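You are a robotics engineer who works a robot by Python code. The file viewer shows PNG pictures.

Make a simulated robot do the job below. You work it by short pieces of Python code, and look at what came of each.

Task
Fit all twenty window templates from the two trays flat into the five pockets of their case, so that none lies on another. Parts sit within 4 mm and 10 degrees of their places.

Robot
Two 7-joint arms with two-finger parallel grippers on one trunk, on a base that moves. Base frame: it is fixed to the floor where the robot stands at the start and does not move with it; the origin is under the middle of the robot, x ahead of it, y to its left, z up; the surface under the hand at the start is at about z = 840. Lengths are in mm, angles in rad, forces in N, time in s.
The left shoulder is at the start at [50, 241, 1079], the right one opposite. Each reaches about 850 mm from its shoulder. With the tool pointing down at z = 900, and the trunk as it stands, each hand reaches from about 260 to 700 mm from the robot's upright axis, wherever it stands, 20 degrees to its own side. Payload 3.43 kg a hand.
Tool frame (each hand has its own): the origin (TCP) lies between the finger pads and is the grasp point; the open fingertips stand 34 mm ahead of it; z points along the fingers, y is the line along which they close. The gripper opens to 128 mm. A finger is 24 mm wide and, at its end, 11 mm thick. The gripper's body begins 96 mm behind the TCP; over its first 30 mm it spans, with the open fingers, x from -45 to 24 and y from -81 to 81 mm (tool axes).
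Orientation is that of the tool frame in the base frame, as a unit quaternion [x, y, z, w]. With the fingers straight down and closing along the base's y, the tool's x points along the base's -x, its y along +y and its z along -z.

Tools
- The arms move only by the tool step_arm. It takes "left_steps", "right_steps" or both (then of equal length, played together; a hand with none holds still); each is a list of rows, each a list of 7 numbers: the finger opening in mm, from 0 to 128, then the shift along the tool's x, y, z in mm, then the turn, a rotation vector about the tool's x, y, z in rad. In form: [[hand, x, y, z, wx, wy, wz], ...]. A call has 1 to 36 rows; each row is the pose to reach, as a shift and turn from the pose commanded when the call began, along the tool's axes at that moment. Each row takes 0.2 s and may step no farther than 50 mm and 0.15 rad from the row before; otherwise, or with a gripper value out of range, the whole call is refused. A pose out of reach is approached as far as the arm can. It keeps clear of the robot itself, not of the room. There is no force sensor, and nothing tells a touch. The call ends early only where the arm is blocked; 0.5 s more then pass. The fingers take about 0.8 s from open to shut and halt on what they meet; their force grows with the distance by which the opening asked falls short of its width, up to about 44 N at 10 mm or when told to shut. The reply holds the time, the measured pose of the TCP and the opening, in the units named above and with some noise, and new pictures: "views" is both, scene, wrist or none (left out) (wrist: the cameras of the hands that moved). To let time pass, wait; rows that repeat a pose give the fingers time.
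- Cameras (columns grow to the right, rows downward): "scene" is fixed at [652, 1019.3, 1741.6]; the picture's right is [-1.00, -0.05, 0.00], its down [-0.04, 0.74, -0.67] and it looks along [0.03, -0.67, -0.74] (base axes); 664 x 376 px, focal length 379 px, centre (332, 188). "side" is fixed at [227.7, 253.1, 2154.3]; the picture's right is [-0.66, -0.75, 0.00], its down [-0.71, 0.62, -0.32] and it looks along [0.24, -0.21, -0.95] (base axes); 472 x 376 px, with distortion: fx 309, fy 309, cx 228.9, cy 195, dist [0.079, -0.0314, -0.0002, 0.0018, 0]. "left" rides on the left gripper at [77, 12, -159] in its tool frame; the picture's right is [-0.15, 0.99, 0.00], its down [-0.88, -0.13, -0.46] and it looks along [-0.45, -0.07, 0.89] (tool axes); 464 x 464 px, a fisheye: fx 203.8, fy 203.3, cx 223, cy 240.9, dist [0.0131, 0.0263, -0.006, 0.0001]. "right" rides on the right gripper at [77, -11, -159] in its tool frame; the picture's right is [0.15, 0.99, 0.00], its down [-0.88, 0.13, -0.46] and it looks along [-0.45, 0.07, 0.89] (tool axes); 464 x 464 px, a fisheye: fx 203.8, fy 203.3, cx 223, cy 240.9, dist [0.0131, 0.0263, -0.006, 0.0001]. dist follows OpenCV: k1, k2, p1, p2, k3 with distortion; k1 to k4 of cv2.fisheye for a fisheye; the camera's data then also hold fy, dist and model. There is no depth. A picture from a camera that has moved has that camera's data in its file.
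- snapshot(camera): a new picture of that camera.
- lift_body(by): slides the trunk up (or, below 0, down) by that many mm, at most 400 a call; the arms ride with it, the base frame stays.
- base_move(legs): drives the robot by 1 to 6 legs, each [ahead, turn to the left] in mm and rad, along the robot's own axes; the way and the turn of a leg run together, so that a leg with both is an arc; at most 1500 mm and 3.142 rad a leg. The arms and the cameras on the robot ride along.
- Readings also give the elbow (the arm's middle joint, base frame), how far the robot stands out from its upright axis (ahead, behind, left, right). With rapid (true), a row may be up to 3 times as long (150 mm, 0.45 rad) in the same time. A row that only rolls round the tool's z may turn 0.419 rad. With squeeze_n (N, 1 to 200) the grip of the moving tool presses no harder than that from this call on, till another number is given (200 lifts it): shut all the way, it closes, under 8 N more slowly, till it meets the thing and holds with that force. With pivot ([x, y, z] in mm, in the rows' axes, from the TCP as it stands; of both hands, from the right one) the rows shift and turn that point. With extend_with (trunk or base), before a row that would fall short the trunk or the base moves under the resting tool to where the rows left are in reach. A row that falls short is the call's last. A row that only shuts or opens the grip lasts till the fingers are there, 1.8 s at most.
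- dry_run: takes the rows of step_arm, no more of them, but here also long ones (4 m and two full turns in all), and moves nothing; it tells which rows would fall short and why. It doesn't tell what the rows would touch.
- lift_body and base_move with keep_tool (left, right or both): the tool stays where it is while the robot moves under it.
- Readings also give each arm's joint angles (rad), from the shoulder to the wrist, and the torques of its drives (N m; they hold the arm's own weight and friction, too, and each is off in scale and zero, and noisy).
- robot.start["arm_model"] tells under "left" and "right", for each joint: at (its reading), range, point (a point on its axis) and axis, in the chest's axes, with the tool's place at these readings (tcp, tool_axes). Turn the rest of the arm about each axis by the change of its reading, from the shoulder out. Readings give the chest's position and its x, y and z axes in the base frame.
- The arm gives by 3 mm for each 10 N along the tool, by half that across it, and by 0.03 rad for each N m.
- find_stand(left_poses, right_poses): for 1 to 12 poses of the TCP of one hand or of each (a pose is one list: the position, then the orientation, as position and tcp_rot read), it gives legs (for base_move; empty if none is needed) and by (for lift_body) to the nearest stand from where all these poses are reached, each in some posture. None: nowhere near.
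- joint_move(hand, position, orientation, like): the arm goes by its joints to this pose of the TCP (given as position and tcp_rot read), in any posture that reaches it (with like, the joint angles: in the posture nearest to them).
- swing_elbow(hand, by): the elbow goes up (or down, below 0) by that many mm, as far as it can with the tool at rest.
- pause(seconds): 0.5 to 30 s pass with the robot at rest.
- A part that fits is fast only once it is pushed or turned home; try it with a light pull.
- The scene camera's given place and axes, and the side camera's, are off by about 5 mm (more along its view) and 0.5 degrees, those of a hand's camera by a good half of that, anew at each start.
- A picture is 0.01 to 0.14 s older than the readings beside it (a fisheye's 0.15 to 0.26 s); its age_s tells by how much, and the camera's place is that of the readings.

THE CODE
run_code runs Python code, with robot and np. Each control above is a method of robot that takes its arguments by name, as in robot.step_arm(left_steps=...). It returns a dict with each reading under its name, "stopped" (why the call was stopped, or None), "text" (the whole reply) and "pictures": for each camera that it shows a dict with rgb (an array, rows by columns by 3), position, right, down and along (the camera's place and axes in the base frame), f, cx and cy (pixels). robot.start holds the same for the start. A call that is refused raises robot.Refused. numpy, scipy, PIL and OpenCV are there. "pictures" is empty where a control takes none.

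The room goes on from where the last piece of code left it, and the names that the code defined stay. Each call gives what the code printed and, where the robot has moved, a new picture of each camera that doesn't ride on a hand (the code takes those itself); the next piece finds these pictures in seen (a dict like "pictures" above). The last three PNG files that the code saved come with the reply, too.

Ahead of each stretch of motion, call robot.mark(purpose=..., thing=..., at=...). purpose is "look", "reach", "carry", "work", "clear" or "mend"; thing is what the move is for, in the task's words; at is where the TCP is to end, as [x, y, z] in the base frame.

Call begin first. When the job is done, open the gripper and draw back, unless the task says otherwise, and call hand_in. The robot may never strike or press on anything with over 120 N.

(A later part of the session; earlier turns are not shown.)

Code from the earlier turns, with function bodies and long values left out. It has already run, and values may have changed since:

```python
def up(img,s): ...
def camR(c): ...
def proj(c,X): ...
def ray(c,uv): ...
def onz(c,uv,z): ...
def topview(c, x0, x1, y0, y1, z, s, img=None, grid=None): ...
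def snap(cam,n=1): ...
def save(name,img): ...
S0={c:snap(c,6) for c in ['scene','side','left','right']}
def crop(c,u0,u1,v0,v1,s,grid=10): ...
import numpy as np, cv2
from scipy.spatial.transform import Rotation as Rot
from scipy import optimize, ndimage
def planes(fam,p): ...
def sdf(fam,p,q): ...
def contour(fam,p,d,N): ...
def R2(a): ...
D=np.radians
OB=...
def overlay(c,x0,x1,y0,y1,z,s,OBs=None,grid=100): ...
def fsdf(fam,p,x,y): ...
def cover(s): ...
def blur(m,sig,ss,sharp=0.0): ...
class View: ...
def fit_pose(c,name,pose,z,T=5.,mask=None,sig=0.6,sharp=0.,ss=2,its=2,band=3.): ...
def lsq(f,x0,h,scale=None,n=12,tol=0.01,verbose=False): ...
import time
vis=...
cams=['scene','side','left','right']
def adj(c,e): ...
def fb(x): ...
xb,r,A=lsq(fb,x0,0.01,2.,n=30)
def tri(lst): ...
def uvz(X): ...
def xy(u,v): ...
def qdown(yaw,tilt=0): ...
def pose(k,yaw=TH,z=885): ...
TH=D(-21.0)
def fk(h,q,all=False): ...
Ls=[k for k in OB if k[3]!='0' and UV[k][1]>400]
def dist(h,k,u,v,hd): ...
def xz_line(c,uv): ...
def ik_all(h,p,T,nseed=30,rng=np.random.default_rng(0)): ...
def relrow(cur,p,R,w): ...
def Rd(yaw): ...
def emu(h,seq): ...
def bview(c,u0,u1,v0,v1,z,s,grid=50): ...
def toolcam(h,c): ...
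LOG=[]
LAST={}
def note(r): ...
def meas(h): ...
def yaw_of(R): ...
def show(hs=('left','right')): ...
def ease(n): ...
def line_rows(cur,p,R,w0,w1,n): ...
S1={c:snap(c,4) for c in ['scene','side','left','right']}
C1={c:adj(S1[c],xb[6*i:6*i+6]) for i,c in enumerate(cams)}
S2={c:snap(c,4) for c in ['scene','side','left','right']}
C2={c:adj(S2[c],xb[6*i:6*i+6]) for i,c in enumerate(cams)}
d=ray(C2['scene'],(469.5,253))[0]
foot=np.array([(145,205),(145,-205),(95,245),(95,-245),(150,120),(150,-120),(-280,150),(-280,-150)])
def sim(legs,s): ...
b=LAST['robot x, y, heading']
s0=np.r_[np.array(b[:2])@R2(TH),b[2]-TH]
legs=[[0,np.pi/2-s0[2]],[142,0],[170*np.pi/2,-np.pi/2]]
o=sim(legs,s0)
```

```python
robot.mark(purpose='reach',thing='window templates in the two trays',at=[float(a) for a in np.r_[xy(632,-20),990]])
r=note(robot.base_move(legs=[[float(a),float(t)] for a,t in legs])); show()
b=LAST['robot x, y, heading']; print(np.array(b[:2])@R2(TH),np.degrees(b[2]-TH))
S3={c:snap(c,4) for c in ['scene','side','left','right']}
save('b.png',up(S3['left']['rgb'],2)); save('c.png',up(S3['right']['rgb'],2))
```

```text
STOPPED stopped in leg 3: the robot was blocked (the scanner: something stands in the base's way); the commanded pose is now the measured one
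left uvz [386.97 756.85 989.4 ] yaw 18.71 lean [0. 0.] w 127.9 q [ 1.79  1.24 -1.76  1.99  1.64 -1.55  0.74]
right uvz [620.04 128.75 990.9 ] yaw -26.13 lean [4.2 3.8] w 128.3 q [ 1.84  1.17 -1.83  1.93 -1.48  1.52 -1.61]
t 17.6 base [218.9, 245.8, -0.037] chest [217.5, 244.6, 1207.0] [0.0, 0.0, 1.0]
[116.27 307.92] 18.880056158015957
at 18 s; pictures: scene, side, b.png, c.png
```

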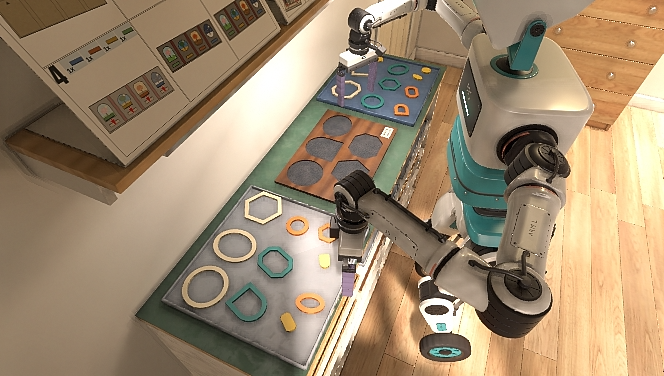

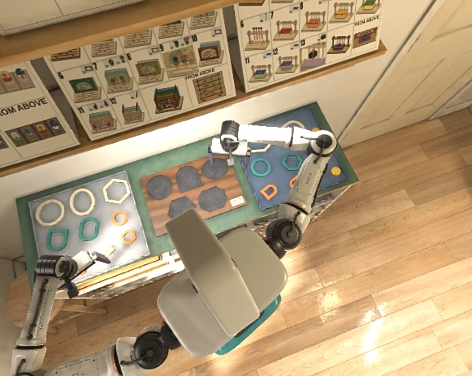

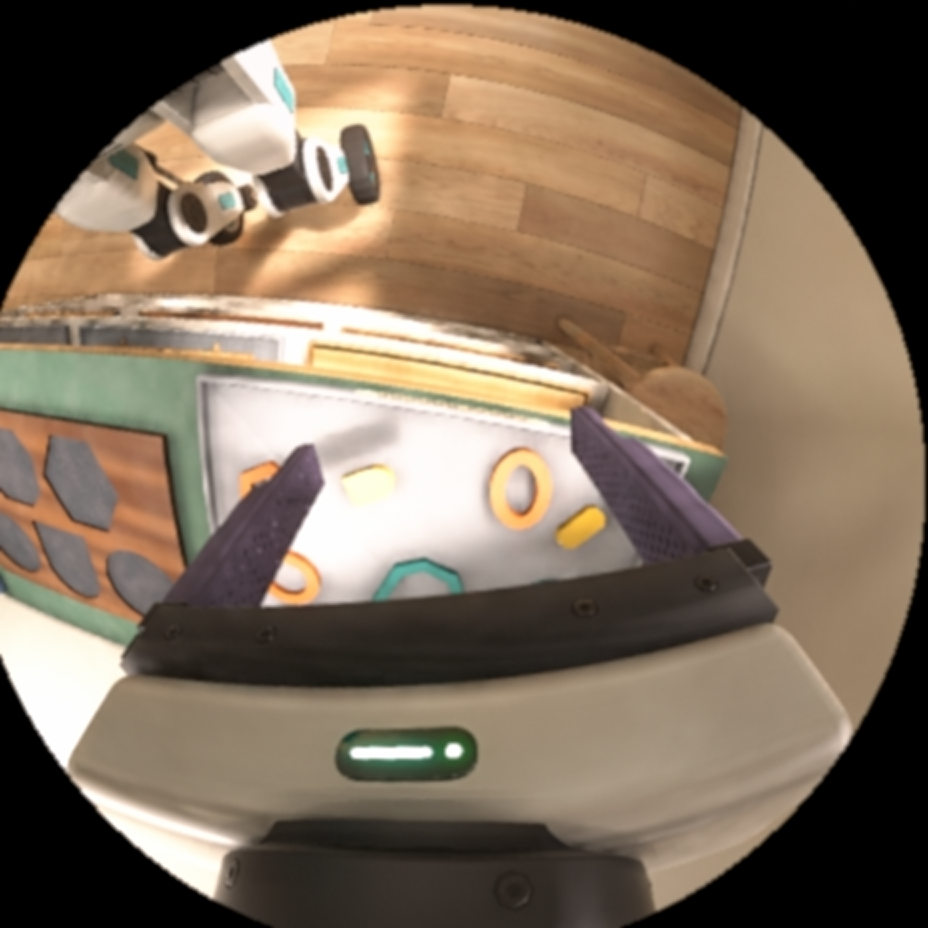

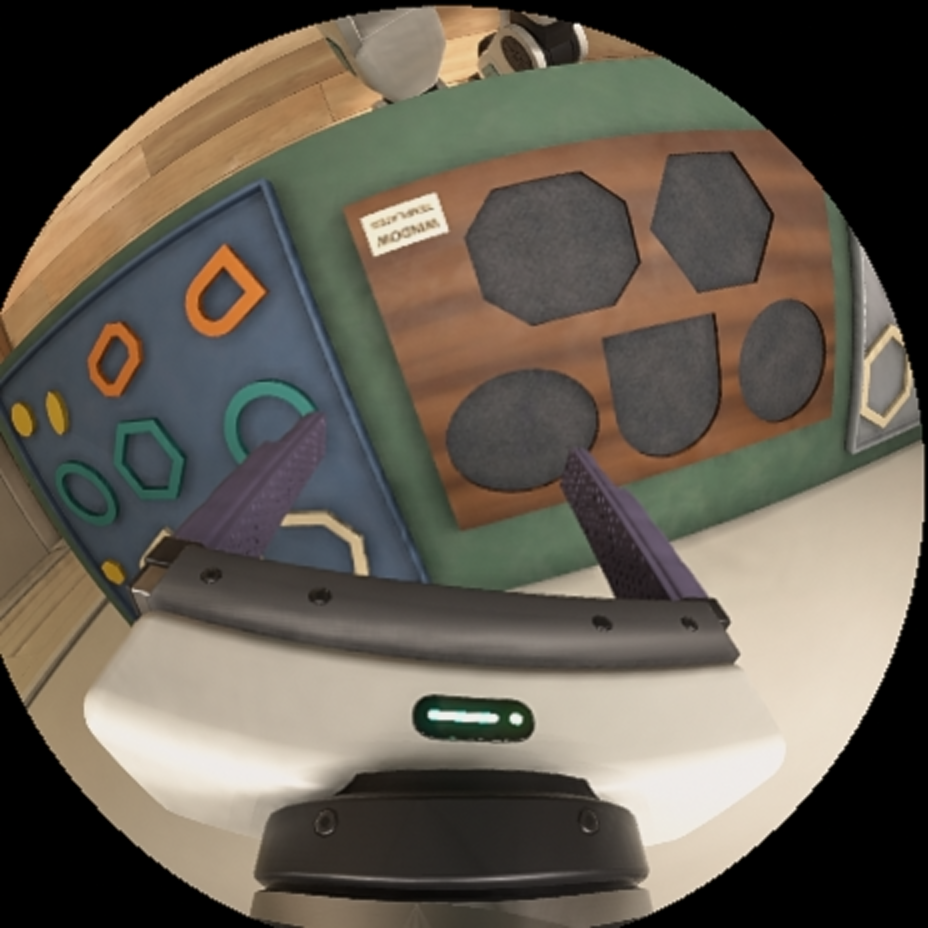

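```python
print(LAST['text'])
def basepose():
    b=LAST['robot x, y, heading']; return np.r_[np.array(b[:2])@R2(TH),b[2]-TH]
def P7(u,v,z,yaw): return [float(a) for a in np.r_[xy(u,v),z,qdown(D(yaw)+TH)]]
def fs(l=None,r=None):
    kw={}
    if l: kw['left_poses']=[P7(*a) for a in l]
    if r: kw['right_poses']=[P7(*a) for a in r]
    o=robot.find_stand(**kw)
    if o['legs'] is None: return None
    s=sim(o['legs'],basepose())[-1] if o['legs'] else basepose()
    return (round(s[0]),round(s[1]),round(np.degrees(s[2])),o['by'])
for u in (600,640,680,720,760,800,850,900,950):
    print(u,fs([(u,551,900,0)],[(u,69,900,-45)]),fs([(u,551,900,0)]))
```

```text
t: 17.6
left_position: [632.5, 567.9, 989.4]
left_tcp_rot: [0.02, 1.0, 0.0, 0.0]
left_width: 127.9
left_joint angles: [1.787, 1.244, -1.761, 1.993, 1.641, -1.555, 0.742]
left_joint torques: [9.88, -2.73, 5.75, -0.78, 0.0, -0.22, 0.07]
left_elbow: [406.1, 765.0, 1228.3]
right_position: [625.0, -102.0, 990.9]
right_tcp_rot: [0.4, 0.917, 0.002, 0.002]
right_width: 128.3
right_joint angles: [1.836, 1.169, -1.826, 1.929, -1.48, 1.52, -1.613]
right_joint torques: [7.51, -1.87, 8.47, -0.42, 0.07, -0.03, 0.0]
right_elbow: [383.1, -283.0, 1236.6]
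trunk travel left (down, up): [-378.0, 23.0]
robot x, y, heading: [218.9, 245.8, -0.037]
stands out: [487.0, 280.0, 593.0, 585.0]
chest position: [217.5, 244.6, 1207.0]
chest axes: [[0.9992, -0.0394, 0.0], [0.0394, 0.9992, 0.0], [0.0, 0.0, 1.0]]
stopped in leg 3: the robot was blocked (the scanner: something stands in the base's way); the commanded pose is now the measured one
600 (92, 379, 4, 0.0) (92, 379, 4, 0.0)
640 (92, 379, 4, -100.0) (92, 379, -11, 0.0)
680 (92, 379, 4, -100.0) (92, 379, -11, 0.0)
720 None (92, 379, -41, 0.0)
760 None (92, 379, -41, 0.0)
800 None (92, 379, -71, 0.0)
850 None (92, 379, -71, 0.0)
900 None (90, 616, -71, 0.0)
950 None None
at 18 s; pictures: scene, side
```

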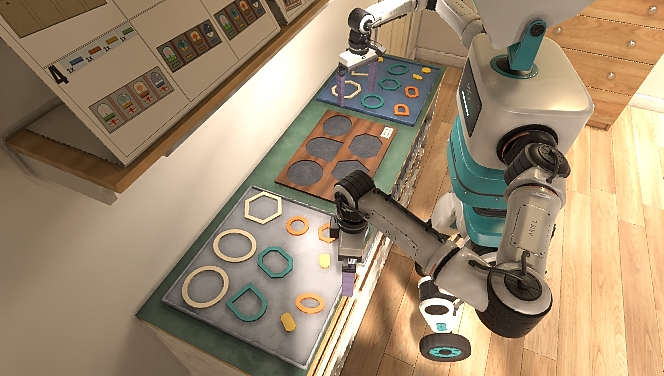

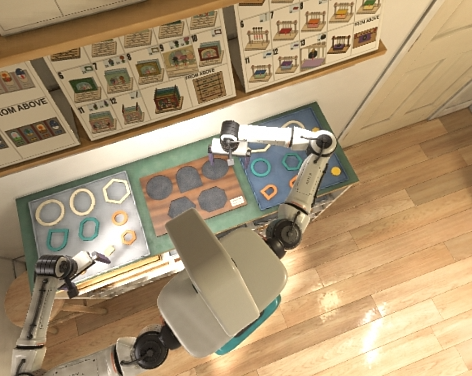

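```python
# nominal mounts from the start pictures
MOUNT={}
for h in ['left','right']:
    Rs_=[];ps=[]
    for S,lg in [(S1,LOG[1]),(S2,LOG[2]),(S3,LOG[3])]:
        p=np.array(lg[h+'_position']); R=Rot.from_quat(lg[h+'_tcp_rot'])
        ps.append(R.inv().apply(S[h]['position']-p)); Rs_.append(camR(S[h])@R.as_matrix())
    print(h,np.array(ps)); print(np.round(np.mean(Rs_,0),4).tolist())
    MOUNT[h]=(np.mean(ps,0),Rot.from_matrix(np.array(Rs_)).mean().as_matrix())
EXT={'left':xb[12:18].copy(),'right':xb[18:24].copy()}
def toolcam(h,c,e=None):
    c=dict(c); c.pop('R',None); p,R=MOUNT[h]; c['position']=p; c['right'],c['down'],c['along']=R
    return adj(c,EXT[h] if e is None else e)
def fingerpts(w,sg):
    return np.array([[x*hw,sg*(w/2+y*t),z] for z,hw,t in [(34,12,11),(10,13,13),(-20,15,16),(-60,16,18),(-96,16,19)] for x in(-1,1) for y in (0,1)],float)
def handmask(h,c,w,dil=3):
    tc=toolcam(h,c); m=np.zeros((464,464),np.uint8)
    for sg in(-1,1):
        P_=fingerpts(w,sg)
        for i in range(4):
            cv2.fillConvexPoly(m,cv2.convexHull(np.round(proj(tc,P_[4*i:4*i+8])).astype(np.int32)),1)
    ys=np.linspace(-82,82,30); e=proj(tc,np.c_[np.full(30,24.),ys,np.full(30,-96.)])
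    cv2.fillPoly(m,[np.round(np.vstack([e,[[e[-1,0]+30,e[-1,1]+30],[463,463],[0,463],[e[0,0]-30,e[0,1]+30]]])).astype(np.int32)],1)
    m=cv2.dilate(m,np.ones((2*dil+1,2*dil+1),np.uint8))
    U,V=np.meshgrid(np.arange(464),np.arange(464)); m[np.hypot(U-231.5,V-231.5)>222]=1
    return m==0
for h,nm in [('right','a.png'),('left','b.png')]:
    c=S3[h]; s=5; o=crop(c,90,370,170,320,s,0); tc=toolcam(h,c)
    for sg in(-1,1):
        uv=(proj(tc,fingerpts(128,sg))-[90,170]+.5)*s
        for i in range(5):
            for a,b in [(0,1),(1,3),(3,2),(2,0)]: cv2.line(o,tuple(uv[4*i+a].astype(int)),tuple(uv[4*i+b].astype(int)),(0,255,0),1)
    m=up(handmask(h,c,128)[170:320,90:370].astype(np.float32),s)>.5
    o[m^ndimage.binary_erosion(m)]=(255,0,0); save(nm,o)
save('c.png',crop(S3['right'],170,430,55,270,5,0))
```

```text
left [[  77.54   11.93 -156.67]
 [  77.52   12.14 -156.7 ]
 [  77.51   11.21 -158.2 ]]
[[-0.1448, 0.9895, 0.0002], [-0.8811, -0.1288, -0.4551], [-0.4502, -0.0661, 0.8905]]
right [[  76.69  -10.46 -159.16]
 [  76.03  -11.35 -159.48]
 [  76.82  -12.02 -158.02]]
[[0.1465, 0.9892, 0.0023], [-0.8809, 0.1315, -0.4547], [-0.4501, 0.0646, 0.8906]]
at 18 s; pictures: a.png, b.png, c.png
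```

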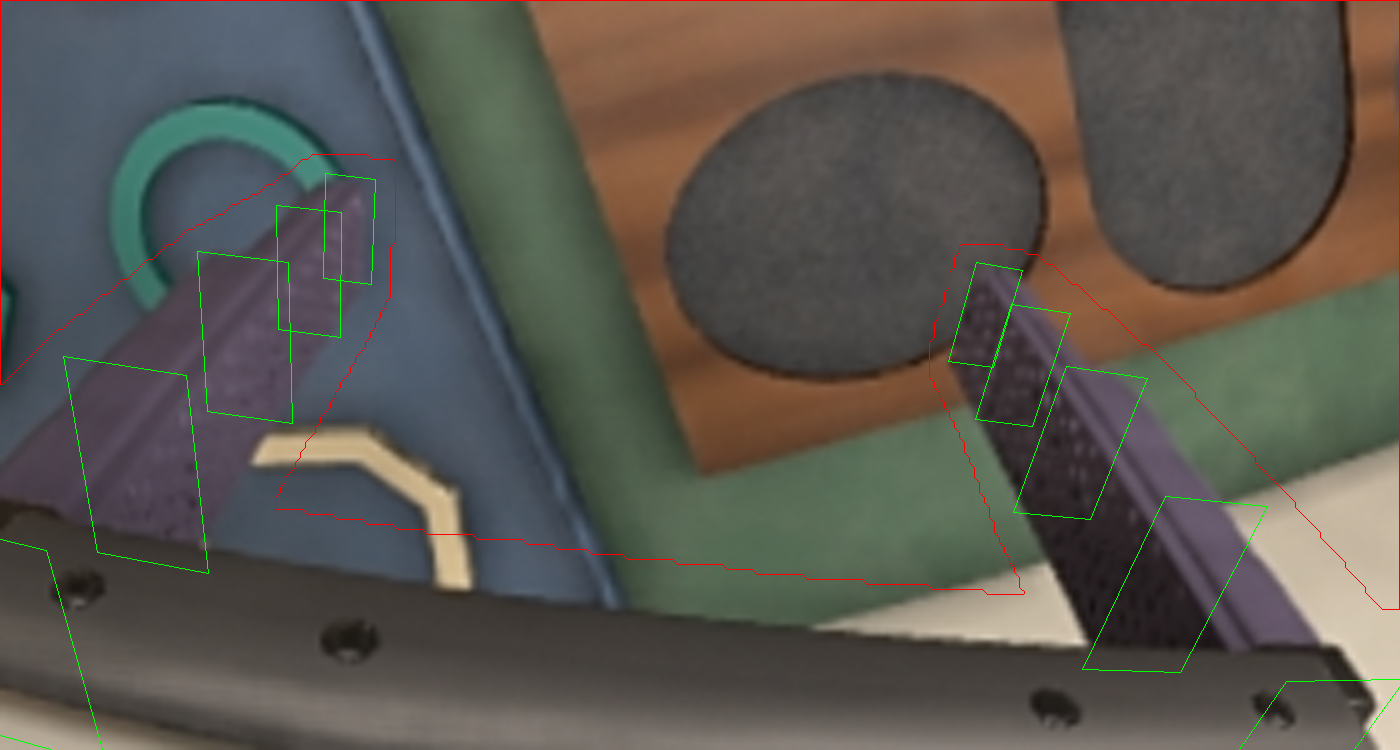

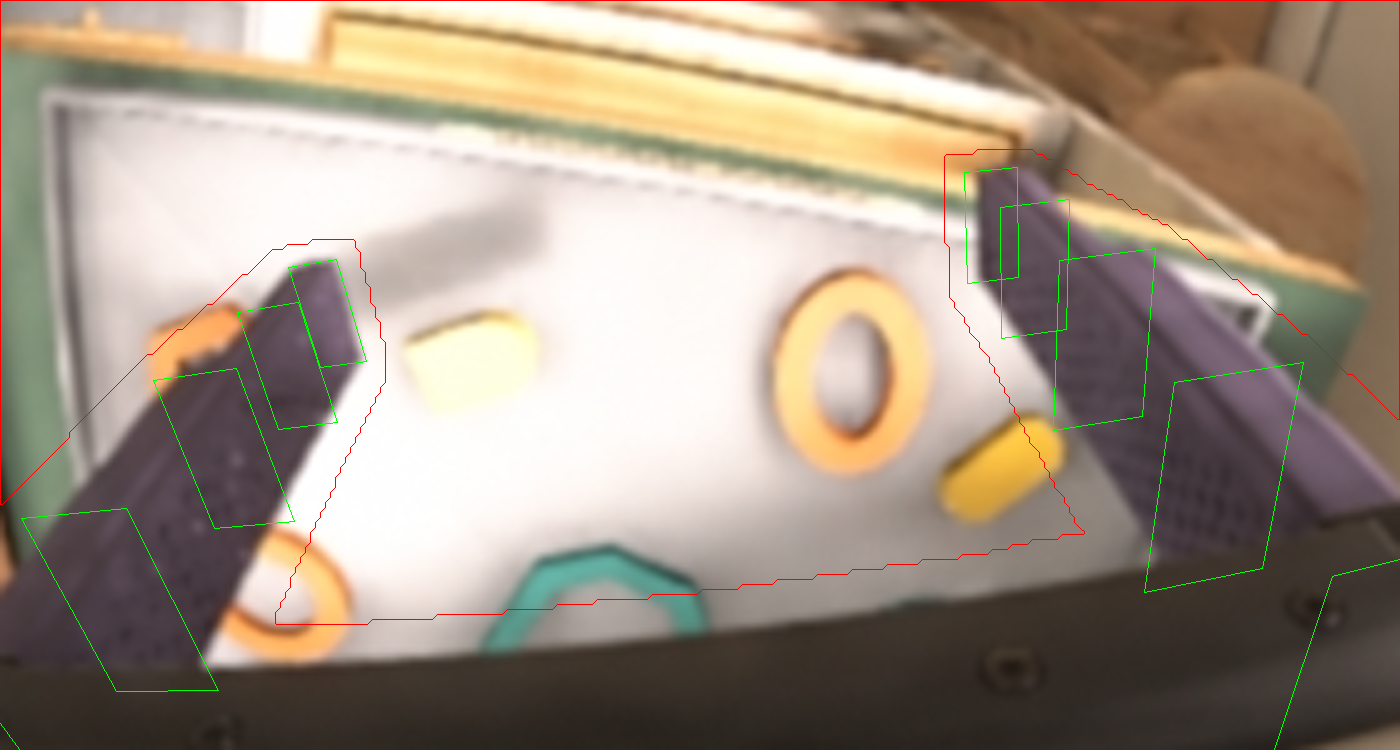

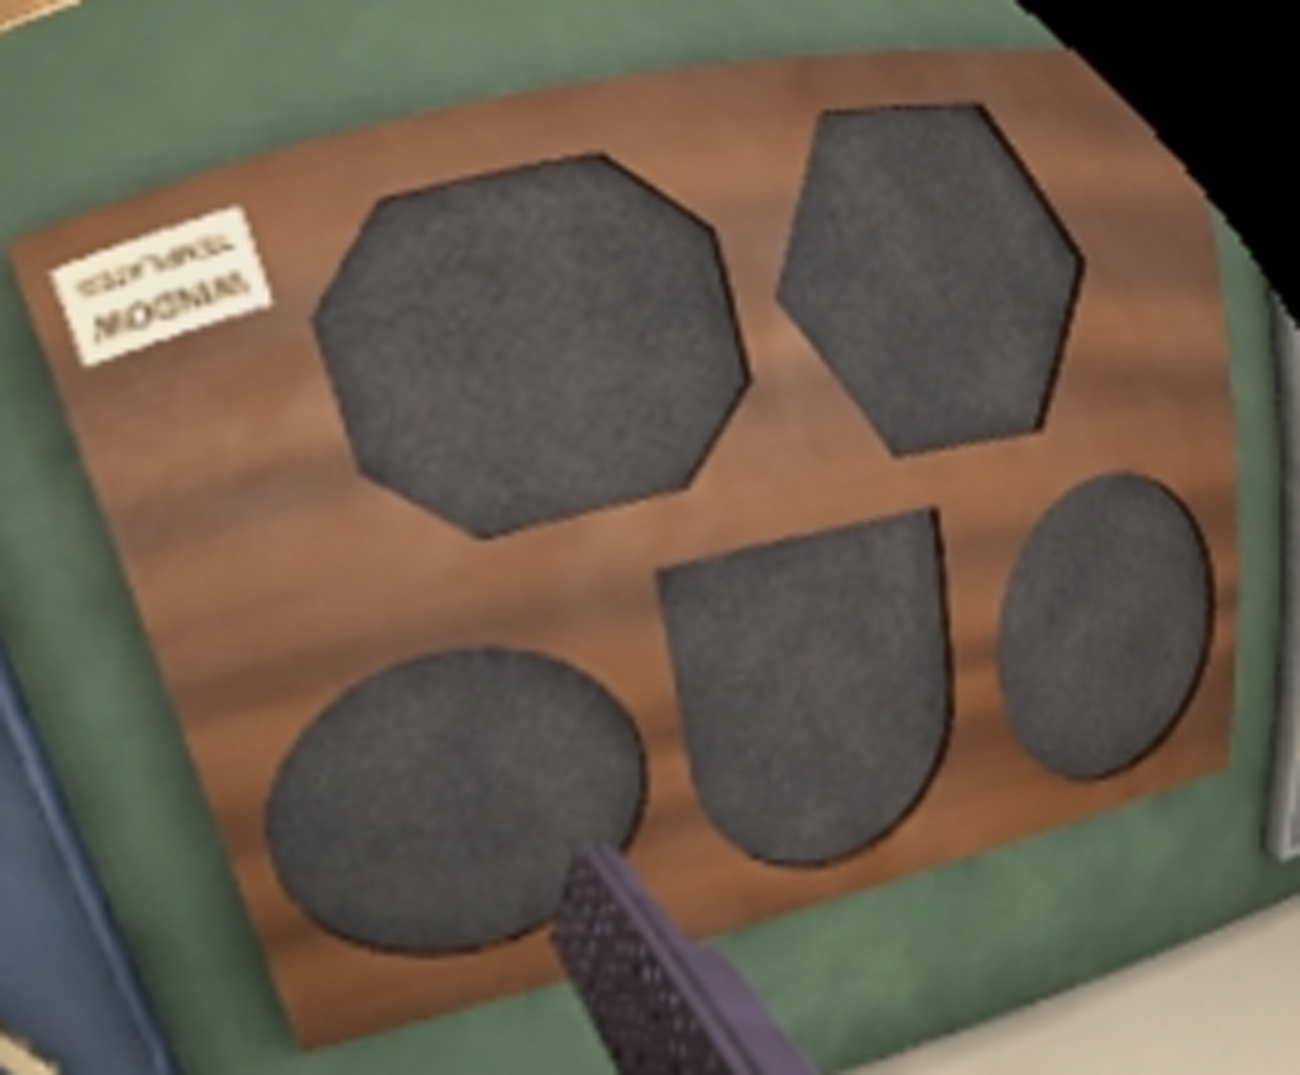

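```python
for h,sg in [('left',1),('right',-1)]:
    R=np.array([[-0.1463*sg,0.9892,0],[-0.8805,-0.1303*sg,-0.4558],[-0.4509,-0.0667*sg,0.8901]]); U,_,Vt=np.linalg.svd(R)
    MOUNT[h]=(np.array([77,11.4*sg,-159.]),U@Vt)
def tcp_of(h,c):
    R=camR(c).T@MOUNT[h][1]; return c['position']-R@MOUNT[h][0],Rot.from_matrix(R)
for S,lg in [(S0,robot.start),(S1,LOG[1]),(S2,LOG[2]),(S3,LOG[3])]:
    for h in['left','right']:
        p,R=tcp_of(h,S[h]); print(h,p,np.array(lg[h+'_position'])-p,(R*Rot.from_quat(lg[h+'_tcp_rot']).inv()).as_rotvec()*1000, R.apply([0,0,1])[:2]*1000)
SH={'cir':[59.],'ell':[63.,52.5],'hex':[55.5],'oct':[63.,52.5,60.5],'arc':[59.,53.]}
OFF={0:(0,None),1:(.8,12.7),2:(13.5,25.4),3:(26.2,38.1),4:(38.9,None)}
EXT['scene']=xb[0:6].copy(); EXT['side']=xb[6:12].copy()
ZT={'L':852.5,'R':852.5,'P':853.}; TT=6.; DP=3.5
OB['ell0'][2]=TH+np.pi/2; OB['ell1'][2]=TH+D(0); OB['hex4'][2]=TH+D(108.6); OB['oct2'][2]=TH+D(-19.8)
GRP={k:('P' if k[3]=='0' else 'L' if k in Ls else 'R') for k in OB}
PICS=[]
def addpic(cam,c,w=128,objs=None):
    d=dict(cam=cam,c=c,w=w,e=np.zeros(6),obs={},mask=handmask(cam,c,w) if cam in('left','right') else None,objs=objs); PICS.append(d); return d
def pcam(d,ext=None,e=None):
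    return adj(d['c'],(EXT[d['cam']] if ext is None else ext)+(d['e'] if e is None else e))
SIG={'right':(0.6,0.),'left':(0.9,0.),'scene':(0.15,0.4),'side':(0.6,0.3)}
def visible(d,k):
    c=pcam(d); q,_,_=contour(k[:3],SH[k[:3]],OFF[int(k[3])][0],60); w=q@R2(OB[k][2]).T+OB[k][:2]
    uv=np.round(proj(c,np.c_[w,np.full(60,ZT[GRP[k]])])).astype(int); H,W=c['rgb'].shape[:2]
    ok=(uv[:,0]>=0)&(uv[:,0]<W)&(uv[:,1]>=0)&(uv[:,1]<H)
    if d['mask'] is not None: ok[ok]=d['mask'][uv[ok,1],uv[ok,0]]
    dv=np.r_[OB[k][:2],ZT[GRP[k]]]-c['position']
    return ok.mean(),np.degrees(np.arccos(-dv[2]/np.linalg.norm(dv)))
def observe(d,its=2,minvis=.7,maxang=52):
    c=pcam(d)
    for k in (d['objs'] or OB):
        f,a=visible(d,k)
        if f<minvis or (a>maxang and d['mask'] is not None): continue
        z=ZT[GRP[k]]; r=fit_pose(c,k,OB[k],z,DP if k[3]=='0' else TT,d['mask'],*SIG[d['cam']],its=its)
        if r is None: continue
        d['obs'][k]=dict(uv=proj(c,[r[0][0],r[0][1],z]),ang=r[0][2],rms=r[1],dxy=r[0][:2]-OB[k][:2],dist=np.linalg.norm(np.r_[r[0][:2],z]-c['position']))
addpic('scene',S0['scene'],objs=vis['scene']); addpic('side',S2['side'],objs=[k for k in OB if k not in('arc4','hex2','ell2','arc1')])
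for S in (S0,S1,S3):
    for h in('left','right'): addpic(h,S[h])
t0=time.time()
for d in PICS:
    observe(d,3); print(d['cam'],{k:(tuple(o['dxy'].round(1).tolist()),round(o['rms'])) for k,o in d['obs'].items()})
print(time.time()-t0)
```

```text
left [ 347.91  133.33 1167.57] [-0.71  0.27  0.13] [-0.67  0.52 -0.86] [-0.52 -0.67]
right [ 419.71 -134.35 1134.04] [-0.81 -0.45  0.46] [-0.83 -2.69 -0.22] [ 0.69 -0.83]
left [400.37 341.07 987.1 ] [ 0.63 -0.87  2.4 ] [1.29 0.68 1.83] [-2.68 -0.71]
right [ 420.45 -331.11  989.74] [-0.45 -0.29 -0.04] [-0.78  2.54 -0.5 ] [ 1.92 -0.46]
left [400.64 340.92 986.87] [ 0.76 -0.92  2.43] [0.19 1.62 1.93] [-1.62  0.19]
right [ 420.43 -330.37  990.35] [-0.43  0.97 -0.45] [-2.45  2.19  1.13] [1.19 0.48]
left [631.95 567.5  988.61] [0.55 0.4  0.79] [-1.85  0.28  0.88] [-0.28 -1.85]
right [ 624.31 -102.56  989.78] [0.69 0.56 1.12] [ 0.04  2.2  -0.24] [3.07 2.1 ]
scene {'cir0': ((-0.2, 0.4), 11), 'arc0': ((0.0, 0.1), 12), 'ell0': ((0.2, 2.9), 17), 'hex0': ((0.4, 0.4), 11), 'oct0': ((0.2, 1.3), 15), 'oct1': ((-0.4, -1.6), 15), 'arc1': ((-0.3, -1.1), 11), 'cir2': ((-0.0, -1.1), 10), 'hex2': ((0.6, -1.1), 8), 'ell2': ((-0.9, -1.2), 6), 'arc3': ((-0.2, -0.3), 13), 'oct3': ((-0.3, -0.6), 11), 'ell4': ((-0.3, -2.0), 12), 'hex4': ((0.2, -1.1), 13), 'hex1': ((0.2, -0.7), 24), 'ell1': ((0.2, -0.9), 15), 'cir1': ((0.3, -0.7), 12), 'arc2': ((0.3, -0.7), 8), 'oct2': ((0.1, -1.3), 15), 'cir3': ((0.0, -0.4), 11), 'hex3': ((0.4, -0.4), 11), 'ell3': ((-0.2, -0.3), 12), 'arc4': ((0.1, -0.2), 8), 'oct4': ((0.7, -2.1), 14)}
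side {'cir0': ((-0.1, 0.1), 8), 'arc0': ((-0.2, -0.1), 10), 'ell0': ((-0.6, 2.5), 10), 'hex0': ((-0.4, 0.2), 10), 'oct0': ((0.0, 0.2), 10), 'oct1': ((0.5, -0.1), 13), 'cir2': ((0.6, -0.1), 6), 'arc3': ((0.8, 0.8), 9), 'oct3': ((0.2, -0.2), 8), 'ell4': ((-0.7, 1.1), 12), 'cir4': ((0.4, -0.2), 9), 'hex4': ((5.1, -11.8), 27), 'hex1': ((0.2, 0.1), 16), 'ell1': ((0.1, 0.4), 11), 'cir1': ((0.2, 0.2), 8), 'arc2': ((0.1, 0.5), 6), 'oct2': ((0.7, 0.0), 11), 'cir3': ((0.6, -0.4), 7), 'hex3': ((0.7, -0.1), 7), 'ell3': ((0.2, 0.2), 8), 'oct4': ((0.2, -0.4), 9)}
left {'oct0': ((-0.8, 0.2), 6), 'hex2': ((-0.0, -0.2), 3), 'arc3': ((-0.3, -0.0), 6), 'oct3': ((-0.4, -0.8), 4), 'ell4': ((-0.6, 0.2), 5)}
right {'cir2': ((-1.1, -1.2), 5), 'hex2': ((0.2, -0.5), 6), 'ell2': ((-0.7, -0.5), 5), 'arc3': ((-0.1, 0.3), 7), 'oct3': ((-0.4, -0.6), 8), 'ell4': ((-0.2, 0.1), 8), 'cir4': ((0.0, 1.3), 8), 'hex4': ((-0.1, 0.9), 6)}
left {}
right {'hex2': ((0.4, -2.1), 5), 'arc3': ((0.6, -0.3), 7), 'oct3': ((-0.4, -1.8), 8), 'cir4': ((-0.9, -0.0), 7)}
left {'ell3': ((-0.9, -0.2), 7), 'arc4': ((-1.0, -1.7), 5), 'oct4': ((0.6, -0.3), 4)}
right {'cir0': ((-1.7, 0.3), 6), 'arc0': ((-1.7, -0.4), 6), 'ell0': ((-1.4, 1.6), 7), 'hex0': ((-1.4, 0.2), 6), 'oct0': ((-1.7, -0.4), 8), 'hex2': ((-1.0, -0.4), 4), 'arc3': ((-1.6, 0.5), 7), 'oct3': ((-1.7, -0.8), 8)}
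30.922504663467407
at 18 s; pictures: none, as the robot has not moved
```

```python
PICS[1]['obs'].pop('hex4',None)
def bundle(verbose=True,extra=None):
    ks=[k for k in OB if any(k in d['obs'] for d in PICS)]; hp=[d for d in PICS if d['mask'] is not None and d['obs']]
    cs=['scene','side','left','right']; n0=27+2*len(ks); gi={'L':0,'R':1,'P':2}
    def f(x):
        r=[]
        for i,c in enumerate(cs): r.append(x[6*i:6*i+6]/(np.array([4,4,8,7,7,7.]) if i<2 else np.array([2.5,2.5,3,4,4,4.])))
        r.append([(x[24]-x[25])/0.2,(x[24]-x[26])/4])
        j=0
        for d in PICS:
            if not d['obs']: continue
            i=cs.index(d['cam']); e=np.zeros(6)
            if d['mask'] is not None: e=x[n0+6*j:n0+6*j+6]; j+=1; r.append(e/[.7,.7,.7,1.5,1.5,1.5])
            c=pcam(d,x[6*i:6*i+6],e); kk=list(d['obs'])
            X=np.array([[x[27+2*ks.index(k)],x[28+2*ks.index(k)],x[24+gi[GRP[k]]]] for k in kk])
            r.append(((proj(c,X)-np.array([d['obs'][k]['uv'] for k in kk]))/(0.15 if d['mask'] is not None else 0.2)).ravel())
        if extra: r.append(extra(x))
        return np.concatenate(r)
    x0=np.r_[np.concatenate([EXT[c] for c in cs]),ZT['L'],ZT['R'],ZT['P'],np.concatenate([OB[k][:2] for k in ks]),np.concatenate([d['e'] for d in hp])]
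    x,r,A=lsq(f,x0,0.01,2.,n=15); sd=np.sqrt(np.diag(np.linalg.inv(A)))
    for i,c in enumerate(cs): EXT[c]=x[6*i:6*i+6].copy()
    ZT['L'],ZT['R'],ZT['P']=x[24:27]
    for i,k in enumerate(ks):
        OB[k][:2]=x[27+2*i:29+2*i]
        ww=[(d['obs'][k]['ang'],(d['c']['f']/d['obs'][k]['dist'])**2) for d in PICS if k in d['obs']]
        OB[k][2]=np.average([a for a,w in ww],weights=[w for a,w in ww])
    for j,d in enumerate(hp): d['e']=x[n0+6*j:n0+6*j+6].copy()
    if verbose:
        for i,c in enumerate(cs): print(c,EXT[c],sd[6*i:6*i+6])
        print(ZT,sd[24:27],'rms',np.sqrt(np.mean(r**2)))
        print([(d['cam'],d['e'].round(1).tolist()) for d in hp][-6:])
bundle()
def shapefit(d,k,ss=3,img=None,fitsig=True):
    c=pcam(d)
    if img is not None: c['rgb']=img
    z=ZT[GRP[k]]; T0=DP if k[3]=='0' else TT; s0,h0=SIG[d['cam']]
    p0=fit_pose(c,k,OB[k],z,T0,d['mask'],s0,h0,its=2)[0]
    v=View(c,k,p0,z,ss,d['mask'],3.,T0); d0,d1=OFF[int(k[3])]
    def kw(e): return dict(pose=p0+e[:3]*[1,1,.02],z=z,T=T0+e[3],sig=s0+0.1*e[4],sharp=h0+0.2*e[5],off=(d0+e[6],None if d1 is None else d1+e[7]),p=np.array(SH[k[:3]])+np.array([e[8],0,e[9]])[:len(SH[k[:3]])]*(k[:3] not in('cir','hex')))
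    e,r,A=lsq(lambda e:np.r_[v.resid(**kw(e)),e*[0,0,1,1,1,1,0,.1,.1,.1]],np.zeros(10),0.05,12.,n=20)
    print(d['cam'],k,'T %.1f sig %.2f sharp %.2f d0 %.2f d1 %s da %.1f dc %.1f rms %.1f ang %.1f'%(T0+e[3],s0+.1*e[4],h0+.2*e[5],d0+e[6],None if d1 is None else round(d1+e[7],2),e[8],e[9],np.sqrt(np.mean(r**2)),np.degrees(p0[2]+e[2]*.02-TH)),(p0[:2]+e[:2]-OB[k][:2]).round(2))
    m=v.resid(full=True,**kw(e)); return np.hstack([v.img,m,128+4*(v.img-m)])
outs=[]
for d,ks in [(PICS[7],['cir0','arc0','ell0','hex0','oct0','arc3']),(PICS[5],['hex2','arc3','oct3','cir4']),(PICS[6],['ell3'])]:
    for k in ks: outs.append(shapefit(d,k))
def sheet(outs,s=4):
    W=max(o.shape[1] for o in outs); return cv2.resize(np.vstack([np.pad(o,((0,2),(0,W-o.shape[1]),(0,0))) for o in outs]),None,fx=s,fy=s,interpolation=cv2.INTER_NEAREST)
save('a.png',sheet([outs[2],outs[4],outs[3]])); save('b.png',sheet(outs[6:],5))
```

```text
scene [ 2.71 -0.73 -0.08  7.46 -1.5   4.82] [2.58 2.5  3.28 1.77 1.86 2.03]
side [ 1.66  0.53  7.77  0.31 -3.97 -1.21] [2.99 3.36 2.86 2.5  2.11 1.63]
left [2.87 0.49 4.89 1.45 0.59 2.68] [1.7  1.74 2.16 2.95 2.44 2.14]
right [ 0.17 -0.03 -6.18 -0.81 -0.36  0.74] [1.24 1.5  2.14 2.51 1.78 1.83]
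{'L': np.float64(854.519968521138), 'R': np.float64(854.5167521830452), 'P': np.float64(853.6943776435455)} [2.36 2.35 2.35] rms 0.406362348735332
[('left', [0.1, 0.1, -0.1, 0.4, 0.0, 0.3]), ('right', [-0.1, -0.0, -0.5, -0.3, 0.8, -0.7]), ('right', [0.3, -0.3, -0.2, -0.5, -0.9, 1.4]), ('left', [0.0, -0.1, 0.3, -0.2, 0.1, 0.0]), ('right', [-0.2, 0.3, 0.4, 0.7, 0.0, -0.5])]
right cir0 T 4.6 sig 0.26 sharp -0.27 d0 0.04 d1 None da 0.0 dc 0.0 rms 5.7 ang 21.0 [0.14 0.1 ]
right arc0 T 4.5 sig 0.48 sharp 0.08 d0 -0.07 d1 None da -0.2 dc 0.0 rms 6.3 ang 0.0 [0.13 0.11]
right ell0 T 6.0 sig 0.65 sharp 0.52 d0 0.48 d1 None da 0.5 dc 0.0 rms 6.4 ang 89.9 [0.27 0.1 ]
right hex0 T 4.6 sig 0.34 sharp 0.13 d0 -0.06 d1 None da 0.0 dc 0.0 rms 6.0 ang 30.1 [0.11 0.18]
right oct0 T 4.7 sig 0.49 sharp 0.32 d0 0.61 d1 None da -0.3 dc 0.6 rms 5.9 ang 90.1 [0.02 0.39]
right arc3 T 8.5 sig 0.49 sharp -0.20 d0 26.14 d1 38.39 da -0.0 dc 0.0 rms 5.7 ang -70.1 [-0.16  0.02]
right hex2 T 6.2 sig 0.80 sharp 0.78 d0 14.25 d1 25.18 da 0.0 dc 0.0 rms 4.1 ang 13.4 [-0.35  0.05]
right arc3 T 7.7 sig 0.55 sharp -0.12 d0 26.20 d1 38.47 da 0.0 dc 0.0 rms 6.5 ang -70.1 [0.24 0.08]
right oct3 T 15.1 sig 0.78 sharp 0.13 d0 27.09 d1 38.4 da -0.6 dc 0.4 rms 5.5 ang 111.7 [-0.03  0.02]
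right cir4 T 8.5 sig 0.62 sharp 0.29 d0 38.99 d1 None da 0.0 dc 0.0 rms 6.3 ang 21.0 [-0.08 -0.05]
left ell3 T 2.9 sig 0.96 sharp -0.11 d0 25.87 d1 39.39 da -0.2 dc 0.0 rms 6.5 ang 13.3 [-0.13  0.17]
at 18 s; pictures: a.png, b.png
```

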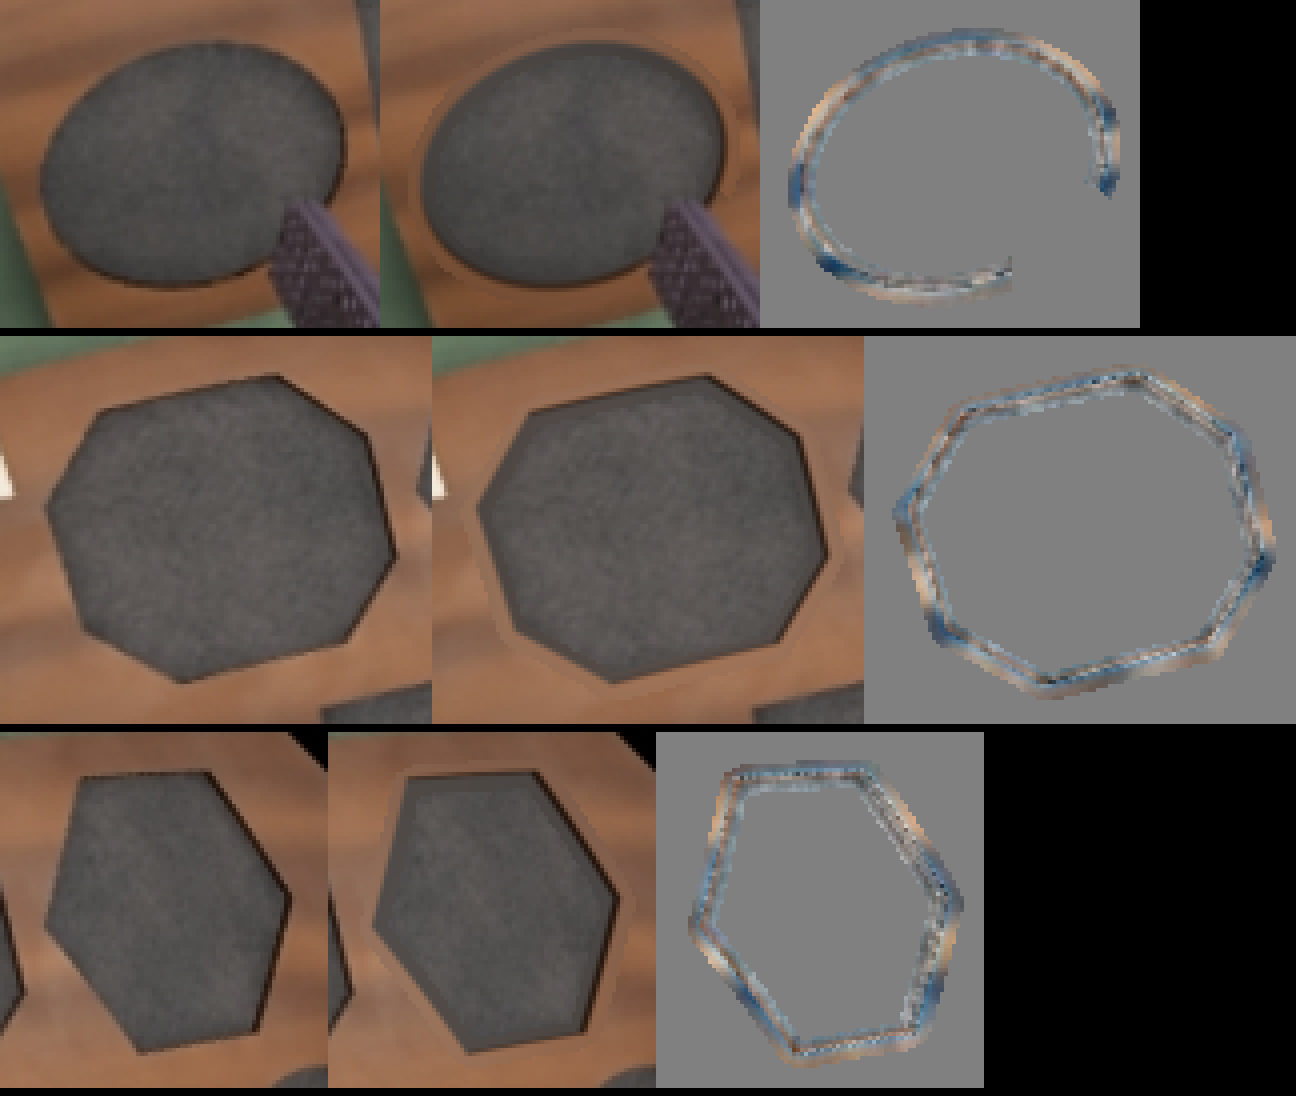

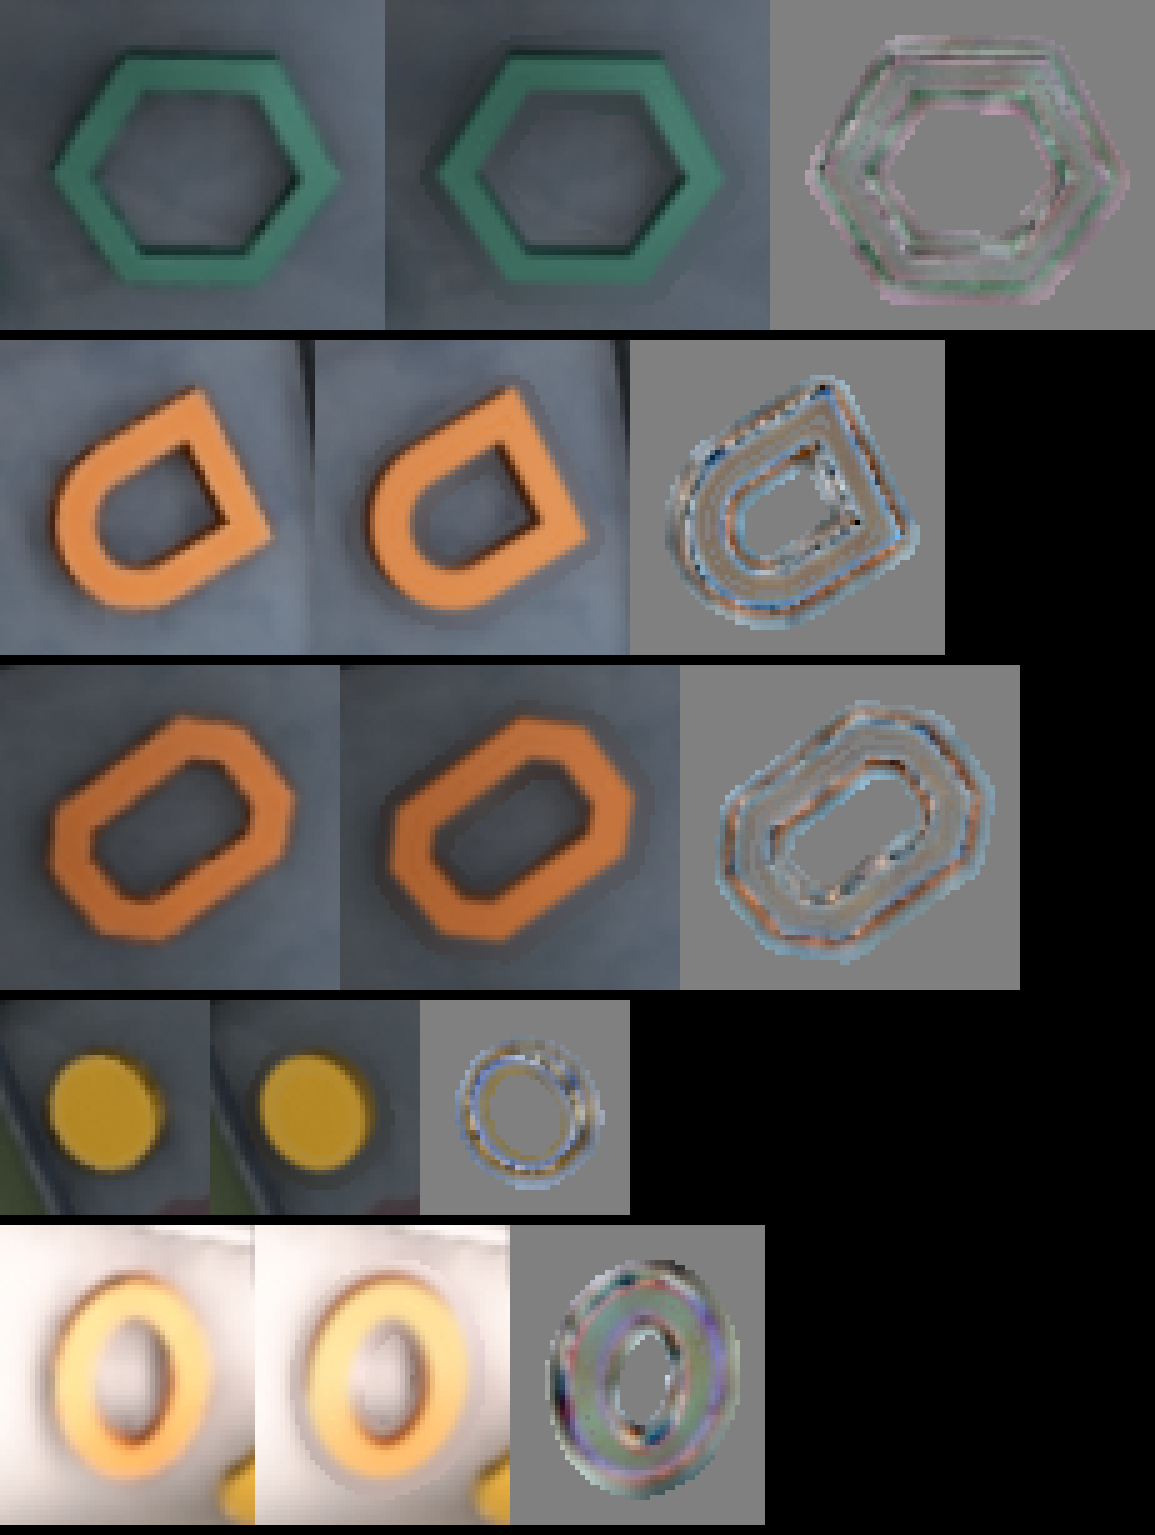

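```python
def RB(yaw_deg,lean=(0,0)):
    # lean: small rotation vector about the base's x and y
    return Rot.from_rotvec([lean[0],lean[1],0])*Rd(D(yaw_deg)+TH)
CMD={}
for h in('left','right'):
    p,R=meas(h); p2,R2_=tcp_of(h,S3[h]); CMD[h]=dict(p=(p+p2)/2,R=Rot.concatenate([R,R2_]).mean(),w=128.)
def sstep(s,a=0,b=1):
    t=np.clip((s-a)/(b-a),0,1); return t-0.85*np.sin(2*np.pi*t)/(2*np.pi)
def plan(h,p,R,w=None,ztop=None,n=None,vmax=38.,wmax=.135,turn=None,hspan=None,wspan=(.1,.8),nmin=3):
    c=CMD[h]; p=np.array(p,float); w=c['w'] if w is None else w
    y0,y1=yaw_of(c['R']),yaw_of(R); dy=(y1-y0+np.pi)%(2*np.pi)-np.pi if turn is None else turn
    l0=(c['R']*Rd(y0).inv()).as_rotvec(); l1=(R*Rd(y1).inv()).as_rotvec()
    def at(s):
        if ztop is None: a,b=hspan or (0,1); g=sstep(s,a,b); z=c['p'][2]+(p[2]-c['p'][2])*sstep(s)
        else:
            a,b=hspan or (.12,.92); g=sstep(s,a,b); z=c['p'][2]+(ztop-c['p'][2])*sstep(s,0,.33)+(p[2]-ztop)*sstep(s,.62,1)
        return np.r_[c['p'][:2]+(p[:2]-c['p'][:2])*g,z],Rot.from_rotvec(l0+(l1-l0)*g)*Rd(y0+dy*g),c['w']+(w-c['w'])*sstep(s,*wspan)
    for m in ([n] if n else range(nmin,37)):
        L=[at(s) for s in np.arange(m+1)/m]
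        if max(np.linalg.norm(L[i+1][0]-L[i][0]) for i in range(m))<=vmax and max((L[i+1][1]*L[i][1].inv()).magnitude() for i in range(m))<=wmax: break
    return L[1:]
def rows_of(h,L):
    c=CMD[h]; return [relrow((c['p'],c['R']),p,R,np.clip(w,0,128)) for p,R,w in L]
def play(plans,views='none',check=False,**kw):
    a={h+'_steps':rows_of(h,L) for h,L in plans.items()}
    if check:
        t=robot.dry_run(**a)['text']
        if t!='every row is in reach': print('DRY',t); raise RuntimeError('out of reach')
    r=note(robot.step_arm(views=views,**a,**kw))
    for h,L in plans.items():
        CMD[h]=dict(p=L[-1][0].copy(),R=L[-1][1],w=L[-1][2])
        if r.get('stopped'): p,R=meas(h); CMD[h].update(p=p,R=R)
    ex=[l for l in r['text'].split('\n') if not any(l.startswith(k) for k in('t:','left','right','trunk','robot x','stands','chest'))]
    if ex: print(ex)
    return r
def mark(purpose,thing,p): robot.mark(purpose=purpose,thing=thing,at=[float(a) for a in p])
SIZE={'1':'largest','2':'second largest','3':'third largest','4':'smallest'}; FAM={'cir':'round','ell':'oval','hex':'hexagonal','oct':'octagonal','arc':'arched'}
def thing(k): return '%s %s window template'%(SIZE[k[3]],FAM[k[:3]])
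def ang(k): return np.degrees(OB[k][2]-TH)
k='oct1'; h='right'; print(ang(k),OB[k][:2]@R2(TH))
tgt=np.r_[OB[k][:2],920.]; mark('reach',thing(k),np.r_[OB[k][:2],886])
L=plan(h,tgt,RB(ang(k)-180),118); print(len(L))
r=play({h:L},views='wrist',check=True); show([h])
print('reply picture',tcp_of(h,r['pictures'][h])[0],meas(h)[0],'cmd',tgt)
c=snap(h,4); print('snap',tcp_of(h,c)[0],tcp_of(h,c)[1].apply([0,0,1])[:2]*1000)
time.sleep(1); c2=snap(h,1); print('snap',tcp_of(h,c2)[0])
dA=addpic(h,c,118); save('a.png',crop(c,80,380,100,330,4,0))
```

```text
74.49960587200802 [727.15 -50.  ]
19
right uvz [728.06 -50.22 917.7 ] yaw -105.66 lean [-2.8 -0.1] w 118.2 q [ 1.66  1.23 -1.87  1.29 -1.48  1.38 -0.93]
t 21.7 base [218.9, 245.8, -0.037] chest [218.3, 243.5, 1209.3] [0.0, 0.0, 1.0]
reply picture [ 661.08 -307.79  919.83] [ 661.7 -307.8  917.7] cmd [ 660.93 -307.27  920.  ]
snap [ 661.08 -307.79  919.83] [-3.36  1.31]
snap [ 661.08 -307.79  919.83]
at 22 s; pictures: scene, side, a.png
```

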